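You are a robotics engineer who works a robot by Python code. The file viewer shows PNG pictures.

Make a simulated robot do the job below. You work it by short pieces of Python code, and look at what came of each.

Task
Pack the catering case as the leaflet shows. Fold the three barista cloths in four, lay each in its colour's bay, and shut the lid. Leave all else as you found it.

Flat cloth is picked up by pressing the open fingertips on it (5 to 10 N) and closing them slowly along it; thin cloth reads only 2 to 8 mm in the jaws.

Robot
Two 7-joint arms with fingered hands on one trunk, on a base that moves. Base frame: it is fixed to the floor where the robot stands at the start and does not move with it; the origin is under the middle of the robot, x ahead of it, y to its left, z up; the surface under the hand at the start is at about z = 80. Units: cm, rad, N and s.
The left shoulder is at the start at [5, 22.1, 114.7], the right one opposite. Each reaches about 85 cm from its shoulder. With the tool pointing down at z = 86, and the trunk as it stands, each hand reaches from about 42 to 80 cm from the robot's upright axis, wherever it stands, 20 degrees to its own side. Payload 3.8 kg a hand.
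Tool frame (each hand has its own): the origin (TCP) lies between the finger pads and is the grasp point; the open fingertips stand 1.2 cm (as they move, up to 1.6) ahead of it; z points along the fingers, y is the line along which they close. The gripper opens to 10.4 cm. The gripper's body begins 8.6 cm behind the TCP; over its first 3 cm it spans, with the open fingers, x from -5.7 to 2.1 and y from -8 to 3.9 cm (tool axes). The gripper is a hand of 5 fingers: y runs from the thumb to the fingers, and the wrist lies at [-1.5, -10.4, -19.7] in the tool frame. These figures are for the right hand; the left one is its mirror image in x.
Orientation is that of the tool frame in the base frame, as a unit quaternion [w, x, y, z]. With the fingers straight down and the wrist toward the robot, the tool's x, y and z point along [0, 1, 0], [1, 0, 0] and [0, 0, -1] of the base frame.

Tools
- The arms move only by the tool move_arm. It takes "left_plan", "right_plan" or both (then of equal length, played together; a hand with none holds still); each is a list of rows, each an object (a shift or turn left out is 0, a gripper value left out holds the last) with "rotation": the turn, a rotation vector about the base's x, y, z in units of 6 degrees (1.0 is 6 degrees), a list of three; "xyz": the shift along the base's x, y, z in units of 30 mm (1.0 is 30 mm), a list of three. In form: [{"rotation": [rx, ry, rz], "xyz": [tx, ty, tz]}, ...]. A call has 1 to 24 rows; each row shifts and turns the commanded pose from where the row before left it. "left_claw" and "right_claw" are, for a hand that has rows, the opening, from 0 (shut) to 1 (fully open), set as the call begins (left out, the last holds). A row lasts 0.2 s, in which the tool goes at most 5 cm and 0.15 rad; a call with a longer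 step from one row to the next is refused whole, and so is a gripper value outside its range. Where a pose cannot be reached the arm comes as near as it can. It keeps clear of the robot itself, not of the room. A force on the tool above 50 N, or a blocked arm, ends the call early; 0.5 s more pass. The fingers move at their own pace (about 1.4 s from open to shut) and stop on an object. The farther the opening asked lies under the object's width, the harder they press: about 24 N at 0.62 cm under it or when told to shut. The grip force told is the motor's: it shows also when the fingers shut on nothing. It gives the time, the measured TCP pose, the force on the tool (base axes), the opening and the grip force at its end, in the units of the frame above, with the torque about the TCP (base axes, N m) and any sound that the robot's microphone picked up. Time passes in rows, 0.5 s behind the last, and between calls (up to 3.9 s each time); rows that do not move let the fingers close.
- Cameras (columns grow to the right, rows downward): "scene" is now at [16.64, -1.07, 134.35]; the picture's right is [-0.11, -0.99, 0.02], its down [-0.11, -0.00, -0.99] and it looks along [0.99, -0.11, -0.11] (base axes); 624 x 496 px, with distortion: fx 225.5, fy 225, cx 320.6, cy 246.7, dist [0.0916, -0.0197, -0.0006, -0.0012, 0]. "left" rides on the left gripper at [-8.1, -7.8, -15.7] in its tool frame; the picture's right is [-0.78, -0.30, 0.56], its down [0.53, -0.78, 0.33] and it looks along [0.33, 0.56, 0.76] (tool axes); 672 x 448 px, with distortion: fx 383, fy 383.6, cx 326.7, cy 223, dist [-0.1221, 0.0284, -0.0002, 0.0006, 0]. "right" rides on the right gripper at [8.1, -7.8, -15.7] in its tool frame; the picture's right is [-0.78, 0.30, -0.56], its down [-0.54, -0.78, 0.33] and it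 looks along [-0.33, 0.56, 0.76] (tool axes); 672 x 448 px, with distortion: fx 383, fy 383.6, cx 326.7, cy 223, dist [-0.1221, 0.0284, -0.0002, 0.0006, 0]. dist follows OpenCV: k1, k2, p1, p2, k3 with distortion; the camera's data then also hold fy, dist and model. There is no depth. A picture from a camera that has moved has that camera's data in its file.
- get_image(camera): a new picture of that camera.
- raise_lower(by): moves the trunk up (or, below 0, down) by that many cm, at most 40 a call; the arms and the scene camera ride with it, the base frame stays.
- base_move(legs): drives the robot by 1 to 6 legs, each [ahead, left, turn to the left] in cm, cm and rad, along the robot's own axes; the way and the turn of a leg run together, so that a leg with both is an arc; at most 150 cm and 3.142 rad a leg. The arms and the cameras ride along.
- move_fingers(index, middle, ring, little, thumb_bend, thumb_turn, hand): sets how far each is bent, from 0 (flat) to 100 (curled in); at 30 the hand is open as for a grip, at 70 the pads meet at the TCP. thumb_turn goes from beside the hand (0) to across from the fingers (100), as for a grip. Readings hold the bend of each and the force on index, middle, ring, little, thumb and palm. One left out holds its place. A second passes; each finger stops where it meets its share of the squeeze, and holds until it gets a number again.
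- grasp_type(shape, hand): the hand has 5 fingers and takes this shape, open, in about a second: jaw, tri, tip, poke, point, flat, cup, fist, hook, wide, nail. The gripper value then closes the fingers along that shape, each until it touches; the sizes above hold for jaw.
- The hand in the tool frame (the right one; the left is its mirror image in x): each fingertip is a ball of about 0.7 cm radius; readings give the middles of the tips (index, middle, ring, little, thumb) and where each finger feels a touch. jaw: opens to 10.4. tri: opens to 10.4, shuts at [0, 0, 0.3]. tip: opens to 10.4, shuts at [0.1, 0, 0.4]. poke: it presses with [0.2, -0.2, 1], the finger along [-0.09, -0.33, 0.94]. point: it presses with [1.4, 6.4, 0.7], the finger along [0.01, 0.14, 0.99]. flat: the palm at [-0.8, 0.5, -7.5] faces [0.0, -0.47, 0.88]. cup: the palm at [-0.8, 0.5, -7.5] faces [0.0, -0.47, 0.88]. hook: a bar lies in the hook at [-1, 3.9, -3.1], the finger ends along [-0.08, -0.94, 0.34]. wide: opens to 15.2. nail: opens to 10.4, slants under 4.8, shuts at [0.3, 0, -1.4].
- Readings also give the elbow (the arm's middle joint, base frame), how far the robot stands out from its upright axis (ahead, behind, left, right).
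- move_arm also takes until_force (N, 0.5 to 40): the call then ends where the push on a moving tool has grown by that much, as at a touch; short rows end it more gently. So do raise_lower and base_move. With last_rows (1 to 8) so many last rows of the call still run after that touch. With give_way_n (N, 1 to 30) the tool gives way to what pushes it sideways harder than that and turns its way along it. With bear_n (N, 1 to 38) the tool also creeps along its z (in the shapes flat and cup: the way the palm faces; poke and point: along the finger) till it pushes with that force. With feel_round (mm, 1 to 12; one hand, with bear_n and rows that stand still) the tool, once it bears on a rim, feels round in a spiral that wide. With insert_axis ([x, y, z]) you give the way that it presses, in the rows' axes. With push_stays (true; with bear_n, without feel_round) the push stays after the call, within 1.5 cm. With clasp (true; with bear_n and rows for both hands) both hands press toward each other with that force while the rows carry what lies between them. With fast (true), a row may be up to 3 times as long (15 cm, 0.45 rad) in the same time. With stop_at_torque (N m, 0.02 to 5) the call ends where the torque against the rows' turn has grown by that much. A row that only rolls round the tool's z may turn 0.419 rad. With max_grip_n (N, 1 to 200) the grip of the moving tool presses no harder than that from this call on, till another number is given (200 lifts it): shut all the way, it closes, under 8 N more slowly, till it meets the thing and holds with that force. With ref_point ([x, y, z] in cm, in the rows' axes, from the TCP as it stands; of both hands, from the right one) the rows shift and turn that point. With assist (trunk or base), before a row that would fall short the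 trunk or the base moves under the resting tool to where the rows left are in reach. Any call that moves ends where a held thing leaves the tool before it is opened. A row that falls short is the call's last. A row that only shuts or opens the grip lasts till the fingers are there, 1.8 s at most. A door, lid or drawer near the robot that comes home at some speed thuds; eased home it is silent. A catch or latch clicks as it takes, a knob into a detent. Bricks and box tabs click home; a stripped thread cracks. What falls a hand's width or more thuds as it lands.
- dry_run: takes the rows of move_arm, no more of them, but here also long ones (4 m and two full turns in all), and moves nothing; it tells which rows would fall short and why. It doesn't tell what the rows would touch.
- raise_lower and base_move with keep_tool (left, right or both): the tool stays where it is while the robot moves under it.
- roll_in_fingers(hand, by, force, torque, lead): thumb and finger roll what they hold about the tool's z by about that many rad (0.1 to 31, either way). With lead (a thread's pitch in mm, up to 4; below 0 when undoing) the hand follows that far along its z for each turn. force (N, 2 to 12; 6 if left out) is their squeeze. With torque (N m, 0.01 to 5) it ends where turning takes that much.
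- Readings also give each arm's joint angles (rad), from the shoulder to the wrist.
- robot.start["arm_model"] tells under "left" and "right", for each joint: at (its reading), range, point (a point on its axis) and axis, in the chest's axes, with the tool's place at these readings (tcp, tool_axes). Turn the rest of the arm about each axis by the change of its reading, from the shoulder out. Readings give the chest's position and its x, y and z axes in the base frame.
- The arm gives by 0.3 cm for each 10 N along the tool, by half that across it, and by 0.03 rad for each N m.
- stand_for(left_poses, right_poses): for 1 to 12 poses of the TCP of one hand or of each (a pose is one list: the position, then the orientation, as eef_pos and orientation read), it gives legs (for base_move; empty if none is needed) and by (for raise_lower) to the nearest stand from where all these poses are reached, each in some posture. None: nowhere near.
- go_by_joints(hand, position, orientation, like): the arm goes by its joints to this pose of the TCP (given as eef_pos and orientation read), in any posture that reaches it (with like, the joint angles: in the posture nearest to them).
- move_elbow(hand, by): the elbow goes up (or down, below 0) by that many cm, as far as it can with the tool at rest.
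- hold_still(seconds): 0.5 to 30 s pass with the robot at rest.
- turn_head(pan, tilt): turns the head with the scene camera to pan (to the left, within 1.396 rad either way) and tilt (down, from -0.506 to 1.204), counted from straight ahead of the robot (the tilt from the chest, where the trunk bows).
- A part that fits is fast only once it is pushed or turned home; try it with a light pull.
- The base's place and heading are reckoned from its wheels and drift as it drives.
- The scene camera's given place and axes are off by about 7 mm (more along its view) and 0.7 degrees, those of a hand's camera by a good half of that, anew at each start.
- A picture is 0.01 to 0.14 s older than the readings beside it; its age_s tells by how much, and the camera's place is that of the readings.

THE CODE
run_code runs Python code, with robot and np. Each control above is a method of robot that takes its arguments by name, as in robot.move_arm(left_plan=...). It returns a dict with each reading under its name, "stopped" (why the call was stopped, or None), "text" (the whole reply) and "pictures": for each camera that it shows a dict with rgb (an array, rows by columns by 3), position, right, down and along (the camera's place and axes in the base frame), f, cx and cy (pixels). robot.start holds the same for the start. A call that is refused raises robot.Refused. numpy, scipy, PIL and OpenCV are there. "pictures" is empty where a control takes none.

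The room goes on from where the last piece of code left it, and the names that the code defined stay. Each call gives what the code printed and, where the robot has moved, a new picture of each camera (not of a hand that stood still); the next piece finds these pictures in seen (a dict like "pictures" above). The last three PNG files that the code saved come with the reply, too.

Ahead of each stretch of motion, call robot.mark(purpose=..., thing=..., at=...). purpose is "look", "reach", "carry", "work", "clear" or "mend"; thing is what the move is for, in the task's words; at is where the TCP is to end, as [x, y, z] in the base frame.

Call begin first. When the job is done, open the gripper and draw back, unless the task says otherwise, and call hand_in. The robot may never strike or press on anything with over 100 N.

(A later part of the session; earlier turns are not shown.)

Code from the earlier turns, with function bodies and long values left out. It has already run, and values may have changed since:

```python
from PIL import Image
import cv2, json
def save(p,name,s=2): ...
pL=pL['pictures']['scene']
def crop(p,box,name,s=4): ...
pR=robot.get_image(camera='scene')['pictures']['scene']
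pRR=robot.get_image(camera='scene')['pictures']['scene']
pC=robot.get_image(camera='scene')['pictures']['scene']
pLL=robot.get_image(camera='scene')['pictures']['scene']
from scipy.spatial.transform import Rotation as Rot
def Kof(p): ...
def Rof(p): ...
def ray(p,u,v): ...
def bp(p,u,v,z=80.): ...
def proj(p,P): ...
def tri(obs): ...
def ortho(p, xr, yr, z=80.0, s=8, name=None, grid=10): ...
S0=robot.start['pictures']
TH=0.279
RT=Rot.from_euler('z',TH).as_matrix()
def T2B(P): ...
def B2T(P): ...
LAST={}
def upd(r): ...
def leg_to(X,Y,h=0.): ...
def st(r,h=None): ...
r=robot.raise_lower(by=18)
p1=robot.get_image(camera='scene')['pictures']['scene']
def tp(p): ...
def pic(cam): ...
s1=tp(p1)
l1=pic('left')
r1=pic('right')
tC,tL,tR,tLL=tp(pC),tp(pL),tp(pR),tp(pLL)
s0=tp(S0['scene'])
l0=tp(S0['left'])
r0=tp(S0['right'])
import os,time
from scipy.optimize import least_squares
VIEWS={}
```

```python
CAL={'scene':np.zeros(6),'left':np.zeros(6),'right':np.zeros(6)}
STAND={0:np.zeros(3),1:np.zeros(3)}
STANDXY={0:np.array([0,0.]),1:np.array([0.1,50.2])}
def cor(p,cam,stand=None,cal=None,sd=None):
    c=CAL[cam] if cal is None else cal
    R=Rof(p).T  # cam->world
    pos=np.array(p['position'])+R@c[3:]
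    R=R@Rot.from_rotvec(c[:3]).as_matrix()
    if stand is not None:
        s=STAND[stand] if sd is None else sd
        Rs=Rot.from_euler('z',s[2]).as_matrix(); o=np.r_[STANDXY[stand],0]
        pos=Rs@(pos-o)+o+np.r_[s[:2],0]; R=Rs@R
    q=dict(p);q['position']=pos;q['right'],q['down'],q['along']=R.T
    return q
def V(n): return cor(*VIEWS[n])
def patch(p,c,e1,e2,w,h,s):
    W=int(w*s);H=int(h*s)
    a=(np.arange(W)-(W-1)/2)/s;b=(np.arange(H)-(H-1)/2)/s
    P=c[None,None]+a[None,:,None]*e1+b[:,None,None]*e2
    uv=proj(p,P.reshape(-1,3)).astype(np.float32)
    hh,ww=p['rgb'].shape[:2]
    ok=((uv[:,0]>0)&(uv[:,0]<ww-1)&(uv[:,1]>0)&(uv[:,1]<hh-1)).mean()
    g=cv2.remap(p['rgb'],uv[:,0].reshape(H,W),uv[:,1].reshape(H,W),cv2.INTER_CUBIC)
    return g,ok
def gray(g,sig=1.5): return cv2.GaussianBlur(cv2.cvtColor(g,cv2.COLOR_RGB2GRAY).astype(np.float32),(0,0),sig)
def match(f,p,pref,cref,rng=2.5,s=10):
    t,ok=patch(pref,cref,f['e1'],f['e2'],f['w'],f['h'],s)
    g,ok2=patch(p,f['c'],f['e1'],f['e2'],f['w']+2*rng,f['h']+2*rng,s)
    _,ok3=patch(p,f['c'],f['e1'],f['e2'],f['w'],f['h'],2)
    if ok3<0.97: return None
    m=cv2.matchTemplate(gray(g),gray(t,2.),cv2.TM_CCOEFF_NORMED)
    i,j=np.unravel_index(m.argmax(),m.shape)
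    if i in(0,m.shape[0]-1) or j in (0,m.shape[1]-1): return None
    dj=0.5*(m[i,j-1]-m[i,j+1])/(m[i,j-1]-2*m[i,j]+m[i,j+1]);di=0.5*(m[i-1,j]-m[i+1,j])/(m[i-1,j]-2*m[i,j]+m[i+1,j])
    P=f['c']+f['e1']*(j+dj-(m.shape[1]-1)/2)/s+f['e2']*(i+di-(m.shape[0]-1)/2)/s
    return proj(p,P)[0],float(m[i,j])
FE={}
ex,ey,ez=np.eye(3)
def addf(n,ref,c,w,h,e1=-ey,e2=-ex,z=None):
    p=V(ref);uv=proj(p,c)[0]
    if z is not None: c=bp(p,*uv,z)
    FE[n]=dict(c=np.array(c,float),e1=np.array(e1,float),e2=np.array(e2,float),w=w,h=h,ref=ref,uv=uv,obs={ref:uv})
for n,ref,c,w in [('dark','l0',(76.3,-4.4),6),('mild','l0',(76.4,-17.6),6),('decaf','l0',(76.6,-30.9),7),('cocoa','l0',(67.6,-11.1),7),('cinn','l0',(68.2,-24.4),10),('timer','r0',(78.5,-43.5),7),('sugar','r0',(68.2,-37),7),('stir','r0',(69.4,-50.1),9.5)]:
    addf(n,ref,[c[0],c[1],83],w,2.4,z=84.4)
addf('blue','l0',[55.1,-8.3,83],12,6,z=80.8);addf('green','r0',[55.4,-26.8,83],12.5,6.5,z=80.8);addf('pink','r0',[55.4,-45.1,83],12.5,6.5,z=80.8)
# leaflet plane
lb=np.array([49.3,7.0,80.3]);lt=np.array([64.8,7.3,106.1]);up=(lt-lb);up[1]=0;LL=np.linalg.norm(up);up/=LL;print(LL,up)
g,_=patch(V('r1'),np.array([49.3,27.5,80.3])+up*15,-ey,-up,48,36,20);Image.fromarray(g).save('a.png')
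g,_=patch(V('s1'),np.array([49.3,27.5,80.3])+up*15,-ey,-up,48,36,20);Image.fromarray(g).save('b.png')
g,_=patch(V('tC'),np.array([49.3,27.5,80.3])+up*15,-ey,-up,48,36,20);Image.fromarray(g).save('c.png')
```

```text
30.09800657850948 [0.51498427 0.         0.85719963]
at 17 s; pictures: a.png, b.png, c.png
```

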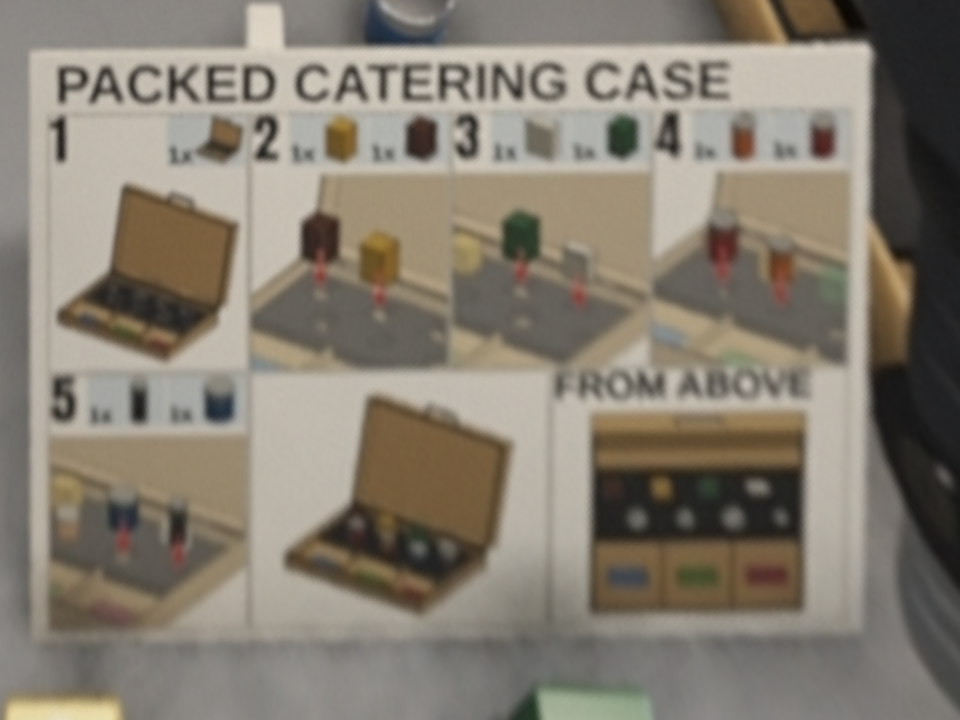

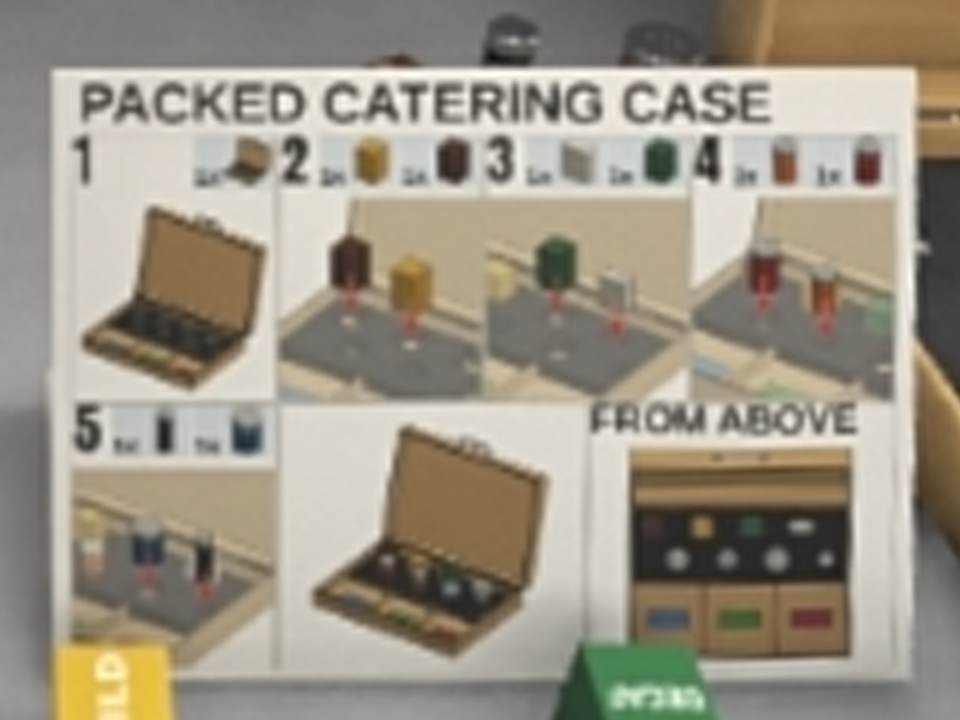

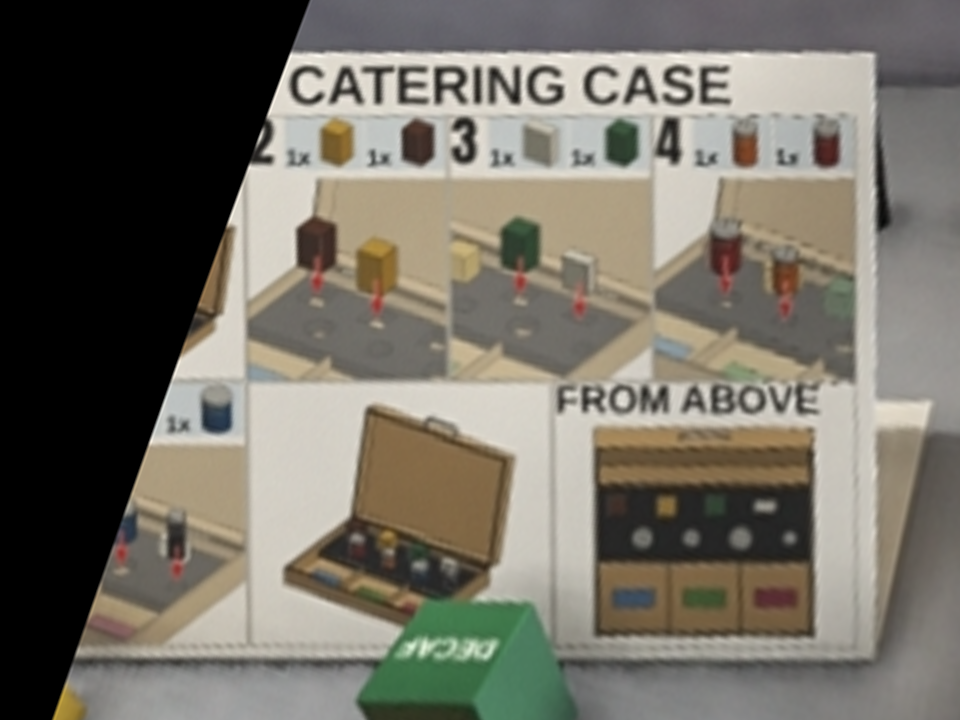

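```python
def lf(px,py): return np.array([49.3,27.5,80.3])+up*15-ey*(px-480)/20-up*(py-360)/20
for n,ref,px,py,w,h in [('Lcat','tC',400,95,10,3.5),('Lcase','tC',670,100,8,4),('L3','tC',465,145,7,4),('L4','tC',720,145,9,4),('Lbox2','tC',350,255,7,6),('Lbox3','tC',550,265,7,6),('Lbox4','tC',755,275,7,6),('Lfrom','tC',640,410,8,4),('Labove','tC',750,560,7,7),('Lcase2','tC',420,490,10,9),('Lpack','s1',170,115,9,4.5),('L1','s1',180,300,9,9),('L5','s1',160,440,9,4),('L5b','s1',170,560,6,6)]:
    addf(n,ref,lf(px,py),w,h,-ey,-up)
for n,ref,c,w,h in [('br1','s1',(57.5,81,80.5),9,5),('br2','s1',(48.5,80,80.5),9,5),('RED','s1',(94.5,120,80.6),14,8),('YEL','s1',(94.5,141,80.6),14,8),('brownc1','s1',(42,100.5,80.1),7,5),('brownc2','s1',(68.5,99.5,80.1),7,4)]:
    addf(n,ref,c,w,h)
addf('wh1','tC',B2T([59.5,-52.7,80.1]),7,7);addf('wh2','tC',B2T([84,-47,80.1]),6,6);addf('wh3','tC',B2T([66,-76.5,80.1]),6,6);addf('wh4','tC',B2T([90,-71,80.1]),7,7)
def matchall(names,rng=2.5,thr=0.72,views=None):
    for n in names:
        f=FE[n];pref=V(f['ref'])
        d=ray(pref,*f['uv']);nn=np.cross(f['e1'],f['e2']);cref=pref['position']+d*((f['c']-pref['position'])@nn)/(d@nn)
        for v in (views or VIEWS):
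            if v==f['ref']: continue
            m=match(f,V(v),pref,cref,rng)
            if m and m[1]>thr: f['obs'][v]=m[0]
            else: f['obs'].pop(v,None)
def BA(verbose=True):
    names=[n for n in FE if len(FE[n]['obs'])>=2]; cams=list(CAL); sts=[s for s in STAND if s!=0]
    x0=np.concatenate([CAL[c] for c in cams]+[STAND[s] for s in sts]+[FE[n]['c'] for n in names])
    o1=6*len(cams);o2=o1+3*len(sts)
    byv={v:[(i,FE[n]['obs'][v]) for i,n in enumerate(names) if v in FE[n]['obs']] for v in VIEWS}
    byv={v:(np.array([a for a,b in l]),np.array([b for a,b in l])) for v,l in byv.items() if l}
    def res(x,det=False):
        cal={c:x[6*i:6*i+6] for i,c in enumerate(cams)};sd={s:x[o1+3*i:o1+3*i+3] for i,s in enumerate(sts)};sd[0]=np.zeros(3)
        P=x[o2:].reshape(-1,3);out=[];D={}
        for v,(ii,uv) in byv.items():
            p,c,s=VIEWS[v];e=proj(cor(p,c,s,cal[c],sd[s]),P[ii])-uv;out.append(e.ravel()/0.4);D[v]=e
        for c in cams:
            k=1 if c=='scene' else 0.6
            out.append(cal[c]/(k*np.array([.009,.009,.009,.45,.45,.7])))
        for s in sts: out.append(sd[s]/np.array([1.5,1.5,.015]))
        for fn in EXTRA: out.append(np.ravel(fn(cal,sd,dict(zip(names,P)))))
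        return D if det else np.concatenate(out)
    sol=least_squares(res,x0,loss='soft_l1',f_scale=1.5,x_scale='jac',max_nfev=30)
    x=sol.x
    for i,c in enumerate(cams): CAL[c]=x[6*i:6*i+6]
    for i,s in enumerate(sts): STAND[s]=x[o1+3*i:o1+3*i+3]
    for i,n in enumerate(names): FE[n]['c']=x[o2+3*i:o2+3*i+3]
    if verbose:
        for v,e in res(x,True).items(): print(v,len(e),'rms',np.round(np.sqrt((e**2).mean()),2),'max',np.round(np.abs(e).max(),1),names[byv[v][0][np.abs(e).max(1).argmax()]])
        for c in cams: print(c,np.round(np.degrees(CAL[c][:3]),2),np.round(CAL[c][3:],2))
        for s in sts: print(s,np.round(STAND[s],3))
EXTRA=[]
matchall(FE,3.5);BA(False);matchall(FE,1.5);BA(False);matchall(FE,1.0);BA()
for n,f in FE.items(): print(n,np.round(f['c'],2),list(f['obs']))
```

```text
s0 14 rms 0.07 max 0.2 wh2
tL 20 rms 0.06 max 0.1 L5b
tR 14 rms 0.1 max 0.3 wh1
tC 25 rms 0.24 max 1.6 wh1
tLL 9 rms 0.12 max 0.3 YEL
tRR 3 rms 0.34 max 0.7 wh1
l0 6 rms 0.08 max 0.1 dark
r0 12 rms 0.11 max 0.3 wh1
s1 27 rms 0.12 max 0.4 brownc2
l1 1 rms 0.17 max 0.2 brownc2
r1 19 rms 0.1 max 0.4 wh2
scene [ 0.2  -0.82 -0.54] [ 0.18 -0.08  1.15]
left [-0.3  -0.27  0.13] [ 0.05 -0.07 -0.1 ]
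right [-0.   -0.09 -0.66] [0.1  0.28 0.14]
1 [ 0.041  0.903 -0.005]
dark [76.   -4.07 83.5 ] ['l0', 's0', 'tL', 'tC', 'r0']
mild [ 76.06 -17.09  83.52] ['l0', 's0', 'tL', 'tR', 'tC', 'r0', 's1']
decaf [ 76.29 -30.19  83.48] ['l0', 's0', 'tL', 'tR', 'tC', 'r0', 's1']
cocoa [ 67.37 -10.69  83.54] ['l0', 's0', 'tL', 'tR', 'tC', 'r0', 's1']
cinn [ 67.96 -23.81  83.54] ['l0', 's0', 'tL', 'tR', 'tC', 'r0', 's1']
timer [ 77.56 -43.18  83.53] ['r0', 's0', 'tR', 'tC', 's1', 'r1']
sugar [ 67.4  -36.89  83.51] ['r0', 's0', 'tR', 'tC', 's1', 'r1']
stir [ 68.77 -49.86  83.44] ['r0', 's0', 'tR', 'tC', 'r1']
blue [55.34 -8.33 80.78] ['l0', 'tL', 'tR', 'tC', 's1']
green [ 55.66 -27.3   80.71] ['r0', 'tL', 'tR', 'tC', 's1', 'r1']
pink [ 55.88 -46.26  80.66] ['r0', 's0', 'tR', 'tC']
Lcat [ 63.63  31.55 104.3 ] ['tC', 'tL', 's1', 'r1']
Lcase [ 63.66  18.16 104.1 ] ['tC', 's0', 'tL', 's1', 'r1']
L3 [ 62.41  28.31 102.16] ['tC', 'tL', 'tLL', 's1', 'r1']
L4 [ 62.56  15.68 102.17] ['tC', 's0', 'tL', 's1', 'r1']
Lbox2 [59.59 34.02 97.47] ['tC', 'tL', 's1', 'r1']
Lbox3 [59.47 24.08 97.05] ['tC', 'tL', 'tLL', 's1', 'r1']
Lbox4 [59.36 13.93 96.62] ['tC', 'tL', 's1', 'r1']
Lfrom [55.93 19.61 90.82] ['tC', 'tL', 'tLL', 's1', 'r1']
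Labove [52.26 14.15 84.37] ['tC', 'tL', 's1', 'r1']
Lcase2 [53.79 30.56 87.36] ['tC', 'tL', 'tLL', 's1', 'r1']
Lpack [ 63.43  44.56 104.2 ] ['s1', 'r1']
L1 [58.86 44.02 96.37] ['s1', 'r1']
L5 [55.36 44.95 90.45] ['s1', 'r1']
L5b [52.4  44.4  85.33] ['s1', 'tL', 'r1']
br1 [58.14 82.16 80.41] ['s1', 'tLL']
br2 [49.35 81.17 80.12] ['s1', 'tLL']
RED [ 94.32 121.32  80.75] ['s1', 'tL', 'tLL']
YEL [ 92.19 140.19  82.14] ['s1', 'tLL']
brownc1 [39.97 98.72 82.46] ['s1']
brownc2 [ 69.04 100.73  79.82] ['s1', 'tL', 'tLL', 'l1']
wh1 [ 43.49 -64.93  81.12] ['tC', 'tR', 'tRR', 'r0']
wh2 [ 69.49 -67.36  79.83] ['tC', 's0', 'tR', 'r0', 'r1']
wh3 [ 44.66 -91.08  79.58] ['tC', 's0', 'tR', 'tRR']
wh4 [ 69.16 -91.95  79.74] ['tC', 's0', 'tR', 'tRR']
at 17 s; pictures: none, as the robot has not moved
```

```python
FE['wh1']['obs']={'tC':FE['wh1']['uv']}
BA(False)
a=ortho(V('l0'),(64,88),(-56,4),83.5,21,grid=2);b=ortho(V('r0'),(64,88),(-56,4),83.5,21,grid=2)
Image.fromarray(np.vstack([a,b])).save('a.png')
def cropg(p,box,name,s=8,g=10):
    x0,y0,x1,y1=box
    im=np.array(Image.fromarray(p['rgb']).crop(box).resize(((x1-x0)*s,(y1-y0)*s),Image.BICUBIC))
    if g:
        for x in range(int(np.ceil(x0/g)*g),x1,g):
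            c=int((x-x0+.5)*s);cv2.line(im,(c,0),(c,8),(255,255,0),1);cv2.putText(im,str(x),(c+1,20),0,0.4,(255,255,0),1)
        for y in range(int(np.ceil(y0/g)*g),y1,g):
            c=int((y-y0+.5)*s);cv2.line(im,(0,c),(8,c),(255,255,0),1);cv2.putText(im,str(y),(9,c+4),0,0.4,(255,255,0),1)
    if name: Image.fromarray(im).save(name)
    return im
def px(box,s,x,y): return (box[0]+x/s-.5,box[1]+y/s-.5)
cropg(r1,(180,170,360,270),'b.png',7)
cropg(l1,(572,0,672,180),'c.png',6);
```

```text
at 17 s; pictures: a.png, b.png, c.png
```

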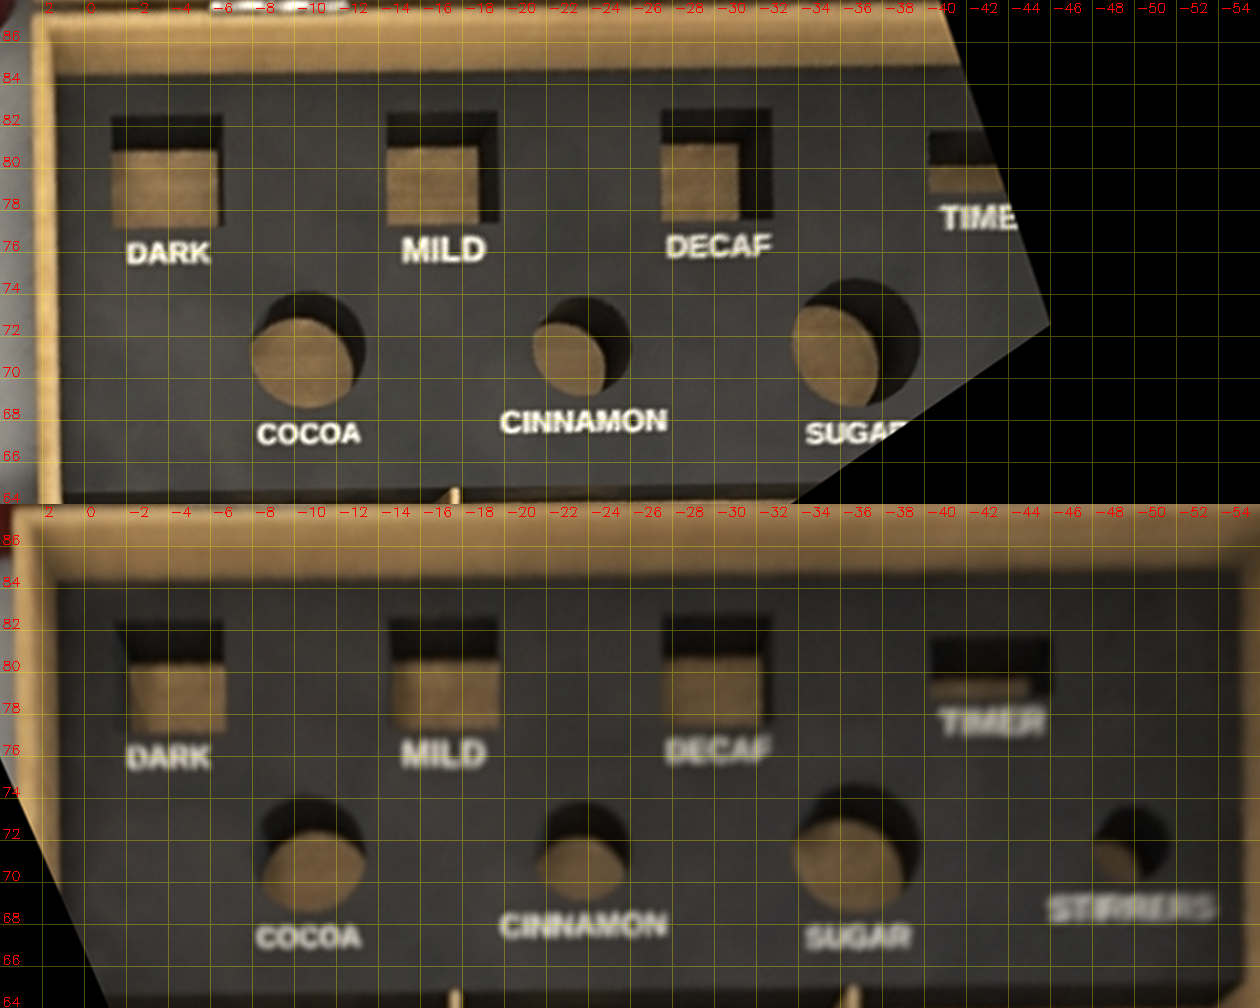

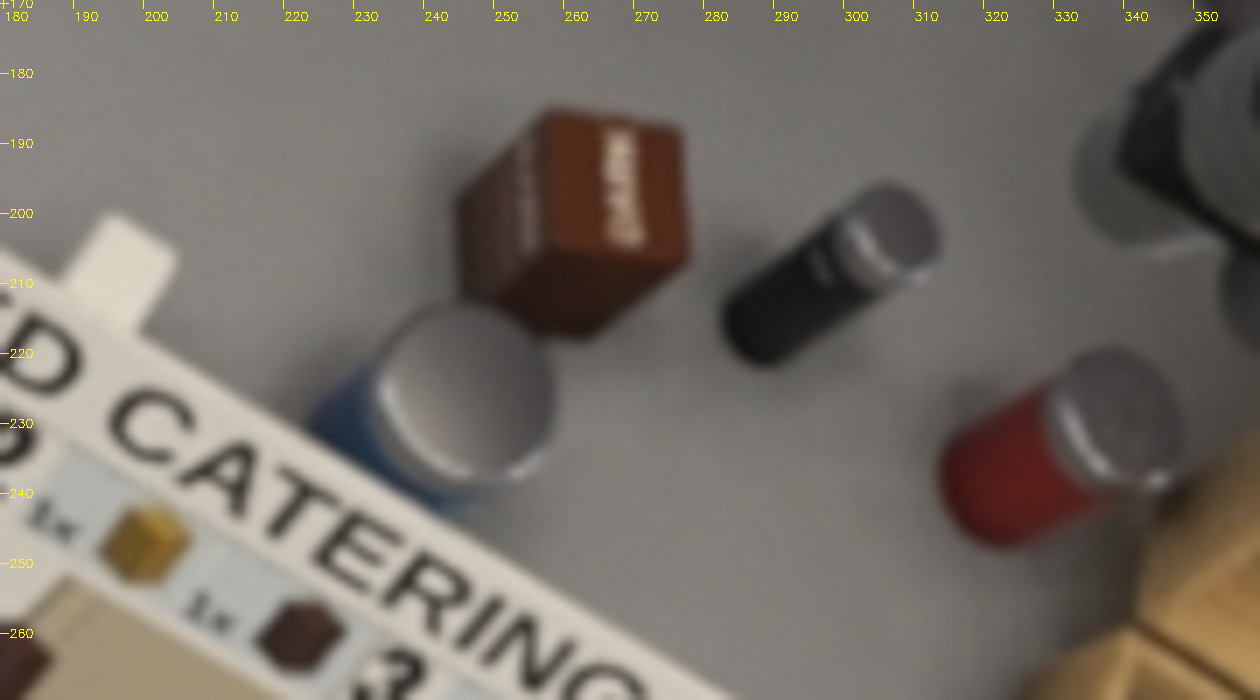

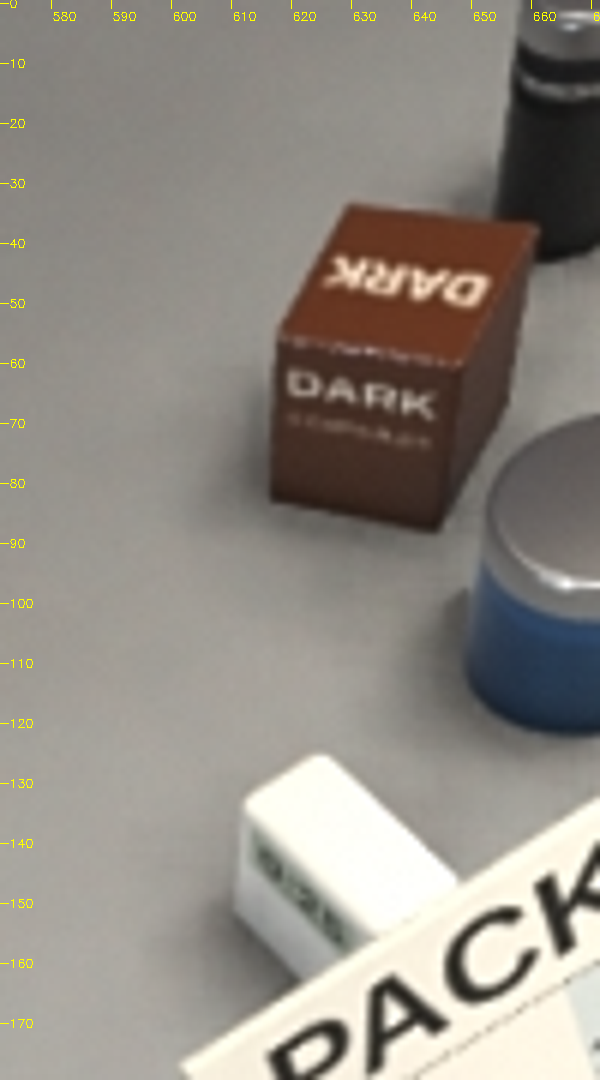

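```python
POCK={'dark':(79.86,-3.95),'mild':(80.0,-17.1),'decaf':(80.17,-30.12),'timer':(80.26,-43.2),'cocoa':(71.36,-10.69),'cinn':(71.52,-23.71),'sugar':(71.69,-36.81),'stir':(71.8,-49.9)}
bl=(572,0,672,180);br=(180,170,360,270)
L1,R1,S1=V('l1'),V('r1'),V('s1')
np.set_printoptions(precision=2,suppress=True,linewidth=160)
for n,a,b in [('A',(349,204),(682,128)),('B',(540,227),(691,262)),('C',(463,366),(545,250)),('D',(278,337),(550,108)),('D0',(270,500),(455,205)),('t1',(243,802),(113,211)),('t2',(322,752),(179,255))]:
    print(n,tri([(L1,*px(bl,6,*a)),(R1,*px(br,7,*b))]))
print(bp(L1,*px(bl,6,440,532),79.9),bp(L1,*px(bl,6,234,908),79.9))
cropg(s1,(290,335,360,390),'a.png',16)
cropg(r1,(0,270,220,420),'b.png',6)
cropg(tC,(80,305,180,375),'c.png',12);
```

```text
A (array([90.2 , 25.03, 88.33]), [array([-0.2, -0.2]), array([-0.1,  0.1])])
B (array([85.78, 22.84, 88.69]), [array([-0.3, -0.4]), array([-0.2,  0.2])])
C (array([83.2 , 27.17, 88.81]), [array([0.2, 0.6]), array([ 0.3, -0.4])])
D (array([87.91, 29.13, 88.2 ]), [array([-0.2, -0.3]), array([-0.2,  0.2])])
D0 (array([88.14, 28.92, 79.93]), [array([-0. ,  0.2]), array([ 0.1, -0.1])])
t1 (array([76.99, 38.66, 86.82]), [array([-0.3, -0.5]), array([-0.3,  0.3])])
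t2 (array([76.84, 36.4 , 87.08]), [array([-0.3, -0.4]), array([-0.3,  0.3])])
[83.98 26.42 79.9 ] [77.27 38.48 79.9 ]
at 17 s; pictures: a.png, b.png, c.png
```

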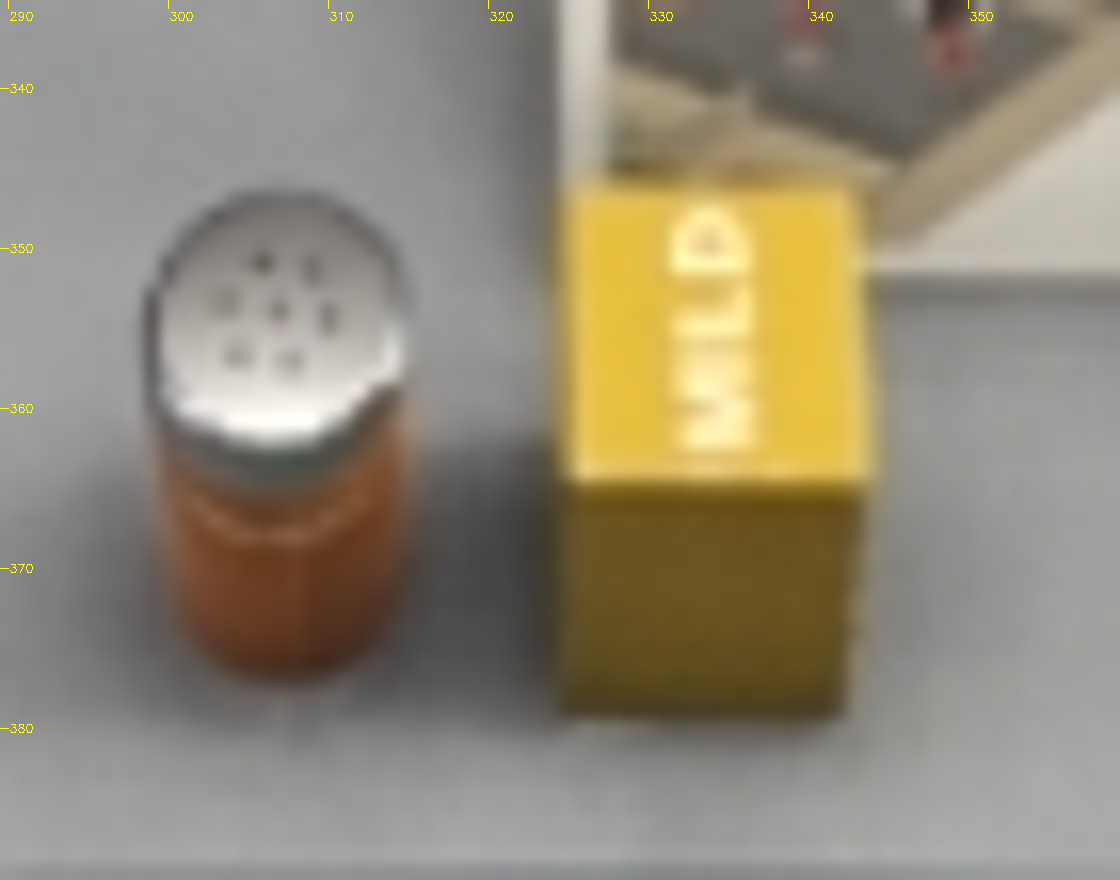

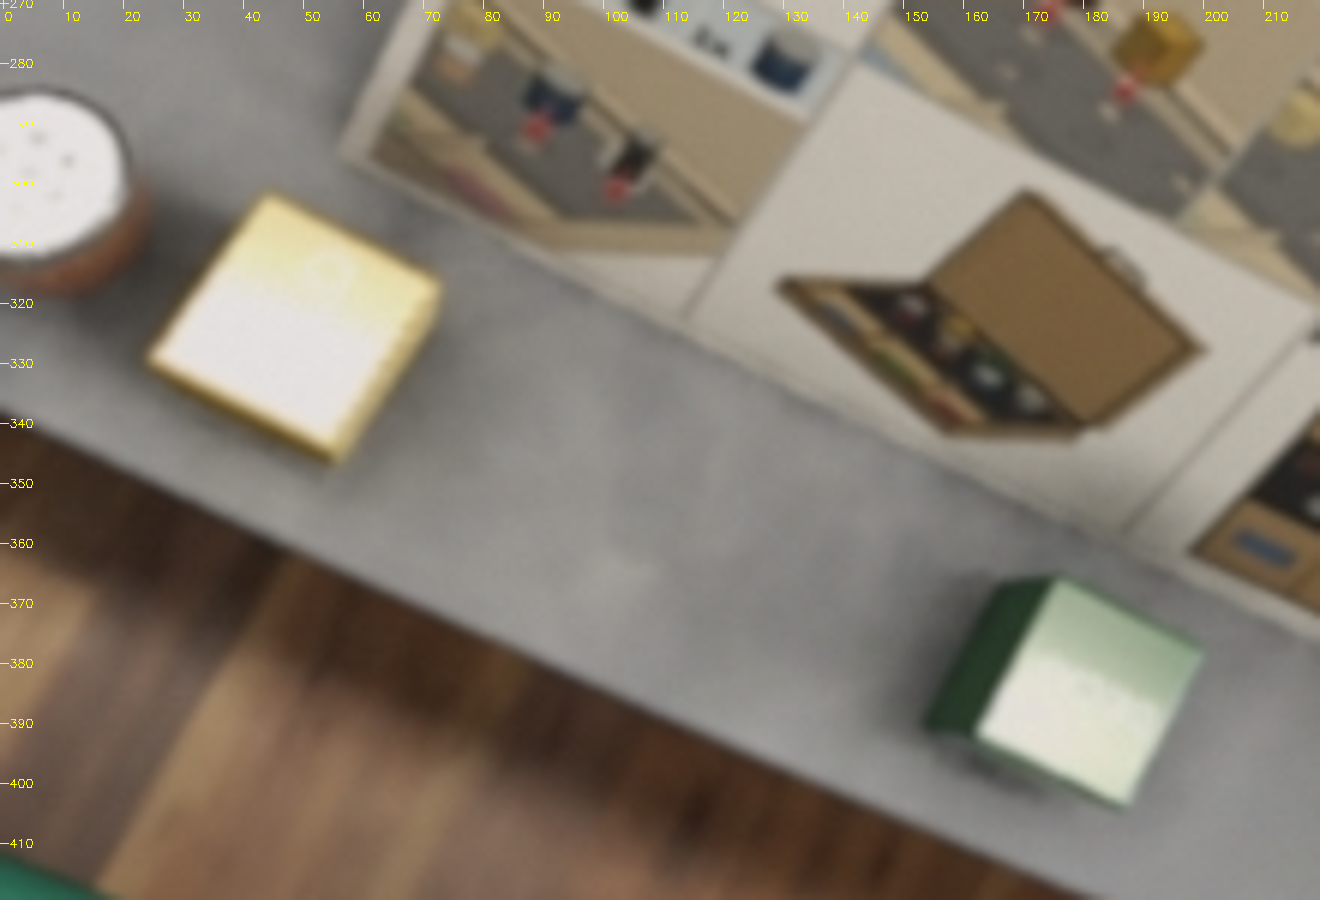

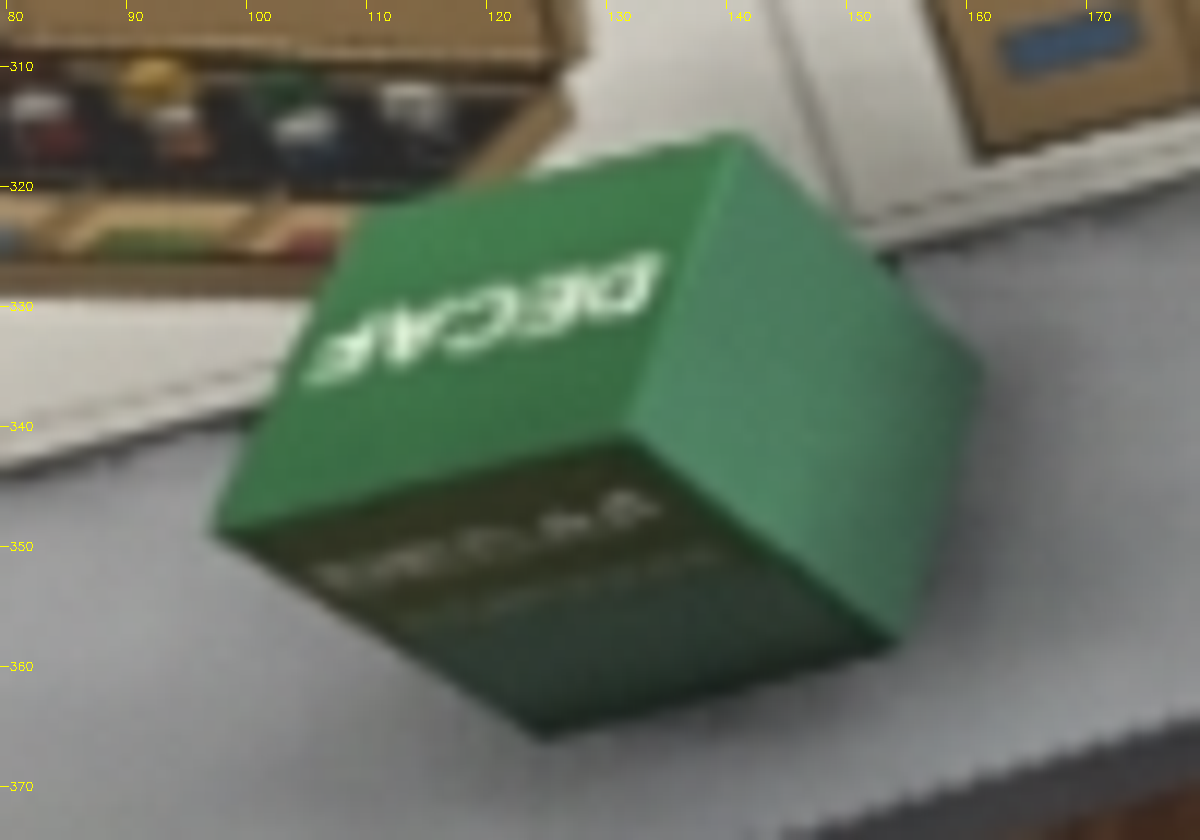

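```python
C0=V('tC');bs=(290,335,360,390);br2=(0,270,220,420);bc=(80,305,180,375)
for n,a,b in [('m1',(562,186),(270,192)),('m2',(857,186),(443,284)),('m3',(874,482),(335,463)),('m4',(560,482),(146,357)),('cinn',(280,310),(22,172))]:
    print(n,tri([(S1,*px(bs,16,*a)),(R1,*px(br2,6,*b))]))
for n,a,b in [('d1',(358,210),(1058,574)),('d2',(738,130),(1205,652)),('d3',(625,430),(1127,806)),('d4',(208,535),(974,736))]:
    print(n,tri([(C0,*px(bc,12,*a)),(R1,*px(br2,6,*b))]))
print([bp(C0,*px(bc,12,*a),79.9) for a in [(540,743),(900,650),(985,365)]])
L0=V('l0')
print('cocoa top',tri([(R1,*px(br,7,1120,412)),(L0,667/2,382/2)]))
print('stir top',tri([(R1,*px(br,7,893,226)),(L0,568/2,474/2),(S1,802/2,497/2)]))
print('sugar',[bp(R1,*px(br,7,468,388),z) for z in (86,87,88)],[bp(L1,*px(bl,6,600,495),z) for z in (86,87,88)])
```

```text
m1 (array([46.8 , 50.1 , 87.41]), [array([0.1, 0. ]), array([-0.1, -0.1])])
m2 (array([46.73, 45.05, 87.72]), [array([-0.2, -0.1]), array([0.2, 0.2])])
m3 (array([41.69, 44.98, 87.76]), [array([0.4, 0.1]), array([-0.5, -0.5])])
m4 (array([41.91, 50.17, 87.25]), [array([-0.1, -0. ]), array([0.1, 0.1])])
cinn (array([44.34, 55.  , 87.92]), [array([-0.5, -0.2]), array([0.7, 0.6])])
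d1 (array([47.27, 26.58, 87.44]), [array([-0.,  0.]), array([ 0., -0.])])
d2 (array([47.06, 21.64, 87.6 ]), [array([-0., -0.]), array([-0., -0.])])
d3 (array([42.33, 21.78, 87.48]), [array([ 0.1, -0.2]), array([-0.1,  0.1])])
d4 (array([42.37, 26.63, 87.36]), [array([ 0.1, -0.1]), array([-0.1,  0. ])])
[array([42.16, 26.41, 79.9 ]), array([42.08, 21.6 , 79.9 ]), array([46.9 , 21.49, 79.9 ])]
cocoa top (array([91.91,  5.84, 87.08]), [array([-0.3,  0.3]), array([-0.3, -0.5])])
stir top (array([91.36, 17.1 , 89.11]), [array([0.3, 0.4]), array([0.2, 0.1]), array([-0.3, -0.1])])
sugar [array([79.07, 26.73, 86.  ]), array([78.52, 26.93, 87.  ]), array([77.97, 27.12, 88.  ])] [array([79.19, 26.14, 86.  ]), array([78.71, 26.69, 87.  ]), array([78.23, 27.24, 88.  ])]
at 17 s; pictures: none, as the robot has not moved
```

```python
robot.mark(purpose="look",thing="room between the base and the table",at=LAST['right_eef_pos'])
r=upd(robot.turn_head(pan=0.0,tilt=1.15))
s2=pic('scene');VIEWS['s2']=(s2,'scene',1);save(s2,'a.png')
print(s2['position'])
```

```text
[  6.82  50.07 143.78]
at 18 s; pictures: scene, a.png
```

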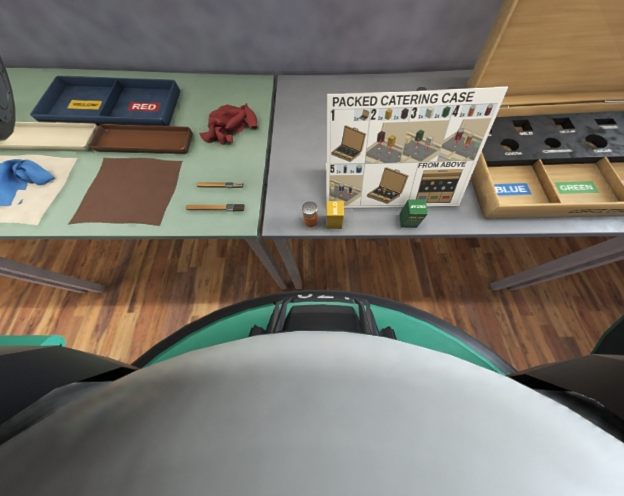

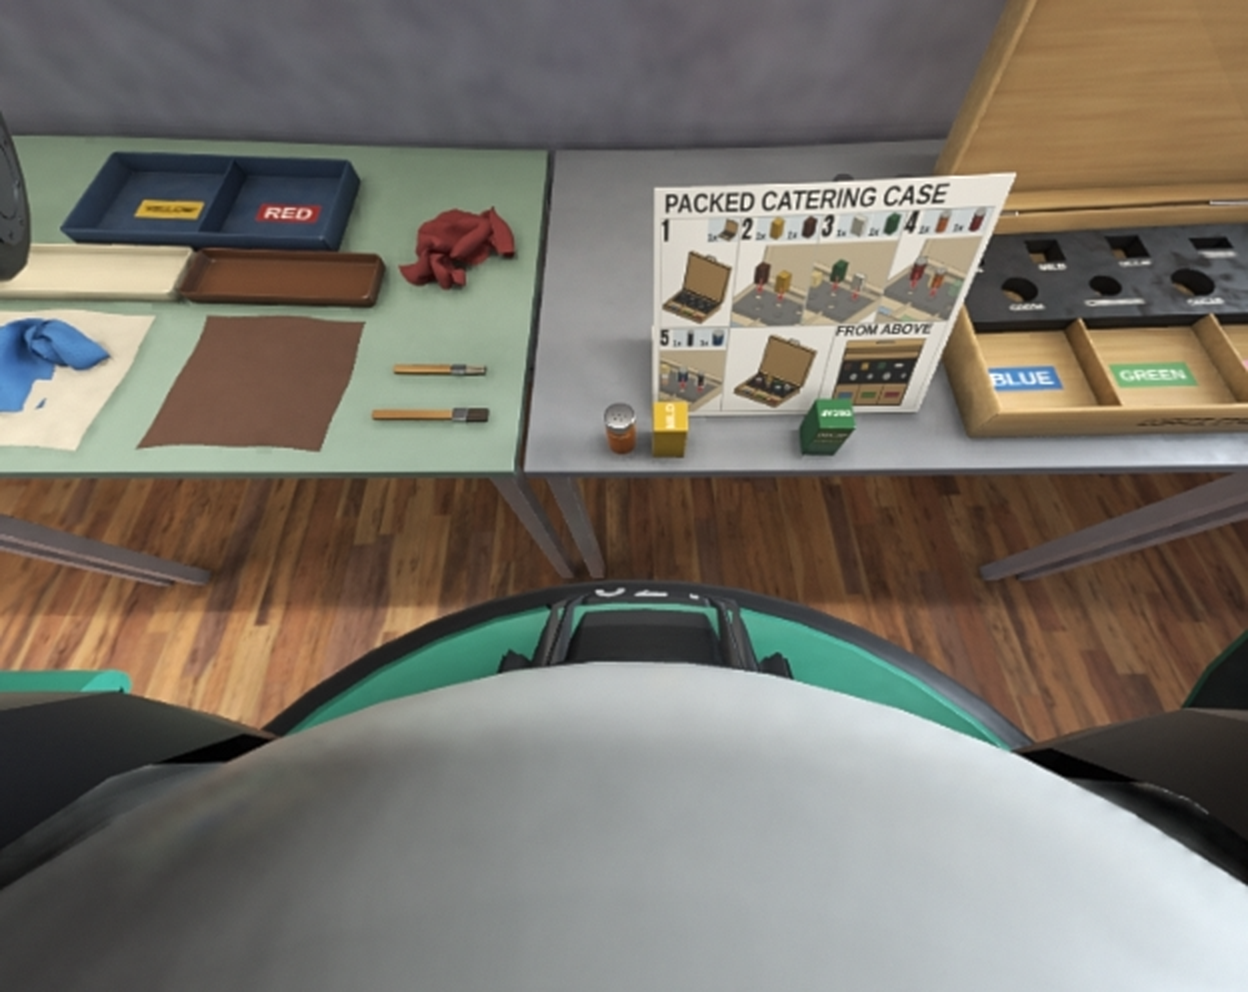

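```python
S2=V('s2')
for z in (130,120,110,100,80,30,0): print(z,bp(S2,320,290,z),bp(R1,0,412,z),bp(R1,30,425,z),bp(R1,62,438,z), bp(V('tC'),318,468,z))
print('legs',[bp(S2,*a,0) for a in [(284,289),(299,289),(495,289),(103,291)]], bp(V('tC'),402,380,0))
cropg(r1,(0,380,120,448),'a.png',8); cropg(r0,(0,380,120,448),'b.png',8);
print(R1['position'],V('r0')['position'])
```

```text
130 [ 10.34  50.94 130.  ] [ 35.68  43.32 130.  ] [ 35.65  41.52 130.  ] [ 35.66  39.55 130.  ] [ 15.52  -4.66 130.  ]
120 [ 12.66  51.08 120.  ] [ 34.53  44.02 120.  ] [ 34.49  41.6  120.  ] [ 34.5   38.95 120.  ] [ 16.2   -4.74 120.  ]
110 [ 14.98  51.23 110.  ] [ 33.38  44.71 110.  ] [ 33.34  41.68 110.  ] [ 33.34  38.35 110.  ] [ 16.89  -4.82 110.  ]
100 [ 17.29  51.37 100.  ] [ 32.23  45.4  100.  ] [ 32.18  41.76 100.  ] [ 32.19  37.76 100.  ] [ 17.57  -4.9  100.  ]
80 [21.93 51.66 80.  ] [29.93 46.79 80.  ] [29.86 41.92 80.  ] [29.88 36.56 80.  ] [18.94 -5.06 80.  ]
30 [33.51 52.39 30.  ] [24.18 50.27 30.  ] [24.07 42.31 30.  ] [24.09 33.57 30.  ] [22.37 -5.47 30.  ]
0 [40.46 52.82  0.  ] [20.74 52.35  0.  ] [20.6  42.54  0.  ] [20.63 31.78  0.  ] [24.42 -5.72  0.  ]
legs [array([40.97, 75.75,  0.  ]), array([41.01, 66.22,  0.  ]), array([ 43.1 , -53.96,   0.  ]), array([ 40.25, 184.11,   0.  ])] [ 42.65 -53.28   0.  ]
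[ 39.03  41.29 159.19] [ 34.64 -19.9  141.36]
at 18 s; pictures: a.png, b.png
```

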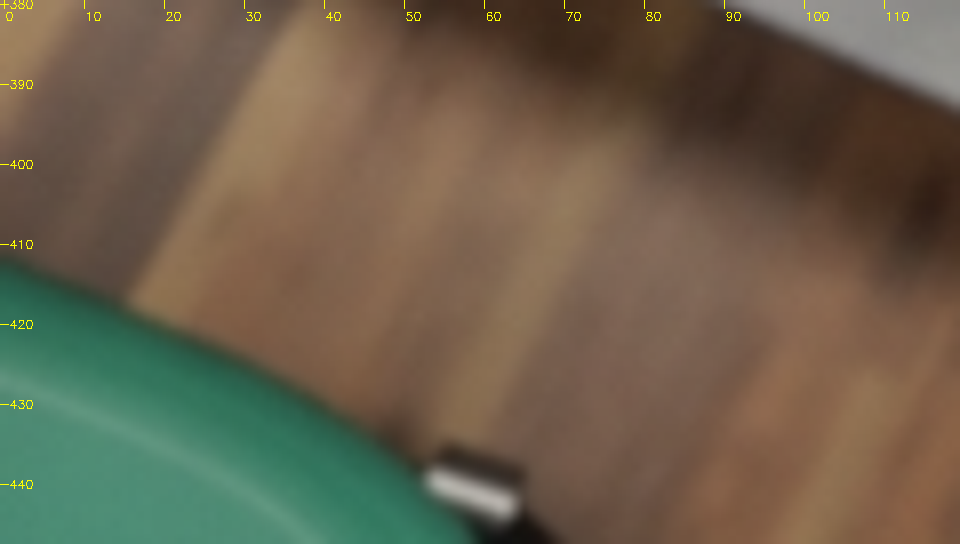

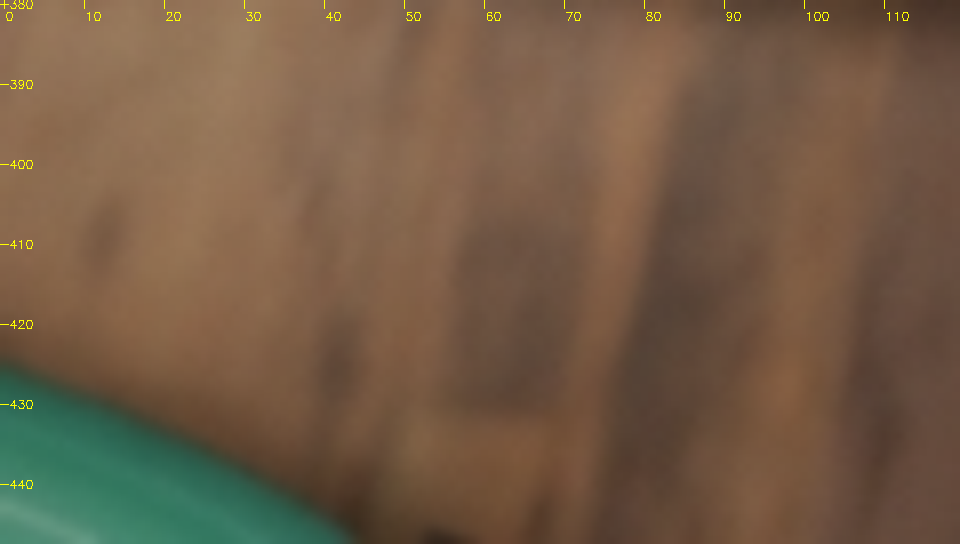

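```python
AM=robot.start['arm_model']
def rotm(a,t):
    a=a/np.linalg.norm(a);K=np.array([[0,-a[2],a[1]],[a[2],0,-a[0]],[-a[1],a[0],0]]);return np.eye(3)+np.sin(t)*K+(1-np.cos(t))*K@K
AMn={h:{k:np.array(v,float) for k,v in AM[h].items() if k!='slides'} for h in AM}
def fk(h,q,chest):
    m=AMn[h];R=chest[1].copy();t=chest[0].copy();pts=[];ax=[]
    for i in range(7):
        p=m['point'][i];pts.append(R@p+t);ax.append(R@m['axis'][i])
        Ri=rotm(m['axis'][i],q[i]-m['at'][i]);t=t+R@(p-Ri@p);R=R@Ri
    return R@m['tcp']+t,R@m['tool_axes'].T,np.array(pts),np.array(ax)
def chest_of(r): return (B2T(r['chest position']),RT.T@np.array(r['chest axes']).T)
def chest_at(X,Y,hd,z):
    f=(z-115.13)/(133.5-115.13);cx=1.12+f*(-2.6-1.12);pit=max(0.0,0.1415+f*(0.0086-0.1415))
    Rz=Rot.from_euler('z',hd).as_matrix()
    return (np.array([X,Y,z])+Rz@np.array([cx,0,0]),Rz@Rot.from_euler('y',pit).as_matrix())
def q2R(q): return Rot.from_quat([q[1],q[2],q[3],q[0]]).as_matrix()
def R2q(R): x=Rot.from_matrix(R).as_quat(); return [float(x[3]),float(x[0]),float(x[1]),float(x[2])]
def pose(h,r=None):
    r=r or LAST; return B2T(r[h+'_eef_pos']),RT.T@q2R(r[h+'_orientation'])
for h in('left','right'):
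    P,R,pts,ax=fk(h,LAST[h+'_joint angles'],chest_of(LAST));print(P,pose(h)[0],pts[3],B2T(LAST[h+'_elbow']));print(pts)
def body(h,P,R,pts,ax):
    sx=1 if h=='right' else -1
    sp=[]
    S,E,W=pts[1],pts[3],pts[5]
    for f in np.linspace(.2,.85,5): sp.append((S+(E-S)*f,4.5,'upper'))
    for k in(-1,1): sp.append((E+k*2.2*ax[3],5.3,'elbow'))
    for f in np.linspace(.15,.9,9): sp.append((pts[4]+(W-pts[4])*f,3.0,'fore'))
    sp.append(((E+pts[4])/2,3.5,'fore'));sp.append((pts[4],3.2,'fore'))
    for k in(-1,1): sp.append((W+k*1.5*ax[5],4.3,'wrist'))
    for c,rr,n in [((-1.5,-7.2,-15.4),3.8,'hand'),((-1.5,-4.2,-11.4),3.8,'hand'),((-1.6,-1,-8.5),3.8,'hand'),((-1.6,2,-6.5),3.6,'hand'),((8.6,-8.4,-16.6),2.8,'cam'),((4,-8.4,-16.6),1.5,'cam')]:
        sp.append((P+R@(np.array(c)*[sx,1,1]),rr,n))
    return sp
def overlay(p,sp,name,s=2):
    im=np.array(Image.fromarray(p['rgb']).resize((p['rgb'].shape[1]*s,p['rgb'].shape[0]*s),Image.BICUBIC))
    for c,rr,n in sp:
        d=c-p['position'];D=np.linalg.norm(d);d/=D
        if D<=rr: continue
        a=np.cross(d,ez);a/=np.linalg.norm(a);b=np.cross(d,a);th=np.linspace(0,2*np.pi,40)
        uv=proj(p,c+rr*(np.cos(th)[:,None]*a+np.sin(th)[:,None]*b)/np.sqrt(1-(rr/D)**2))
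        if (uv<-5000).any(): continue
        cv2.polylines(im,[((uv+.5)*s).astype(np.int32)],True,(255,255,0),1)
    Image.fromarray(im).save(name)
sp=sum([body(h,*fk(h,robot.start[h+'_joint angles'],chest_of(robot.start))) for h in('left','right')],[])
overlay(V('s0'),sp,'a.png');overlay(V('tL'),sp,'b.png')
```

```text
[ 54.87  70.78 137.28] [ 54.96  70.6  137.15] [ 28.29  83.78 130.74] [ 28.23  83.61 130.96]
[[  1.46  65.29 133.49]
 [  1.46  72.19 133.49]
 [  9.18  76.04 131.93]
 [ 28.29  83.78 130.74]
 [ 35.19  81.02 138.71]
 [ 44.45  72.27 157.02]
 [ 47.75  72.27 152.62]]
[ 47.    32.72 143.74] [ 46.89  32.75 143.71] [ 23.29  10.22 141.9 ] [ 23.45  10.27 141.72]
[[  1.47  34.87 133.49]
 [  1.47  27.97 133.49]
 [  7.66  22.08 135.43]
 [ 23.29  10.22 141.9 ]
 [ 29.03  15.69 149.37]
 [ 36.62  31.2  163.5 ]
 [ 39.92  31.21 159.09]]
at 18 s; pictures: a.png, b.png
```

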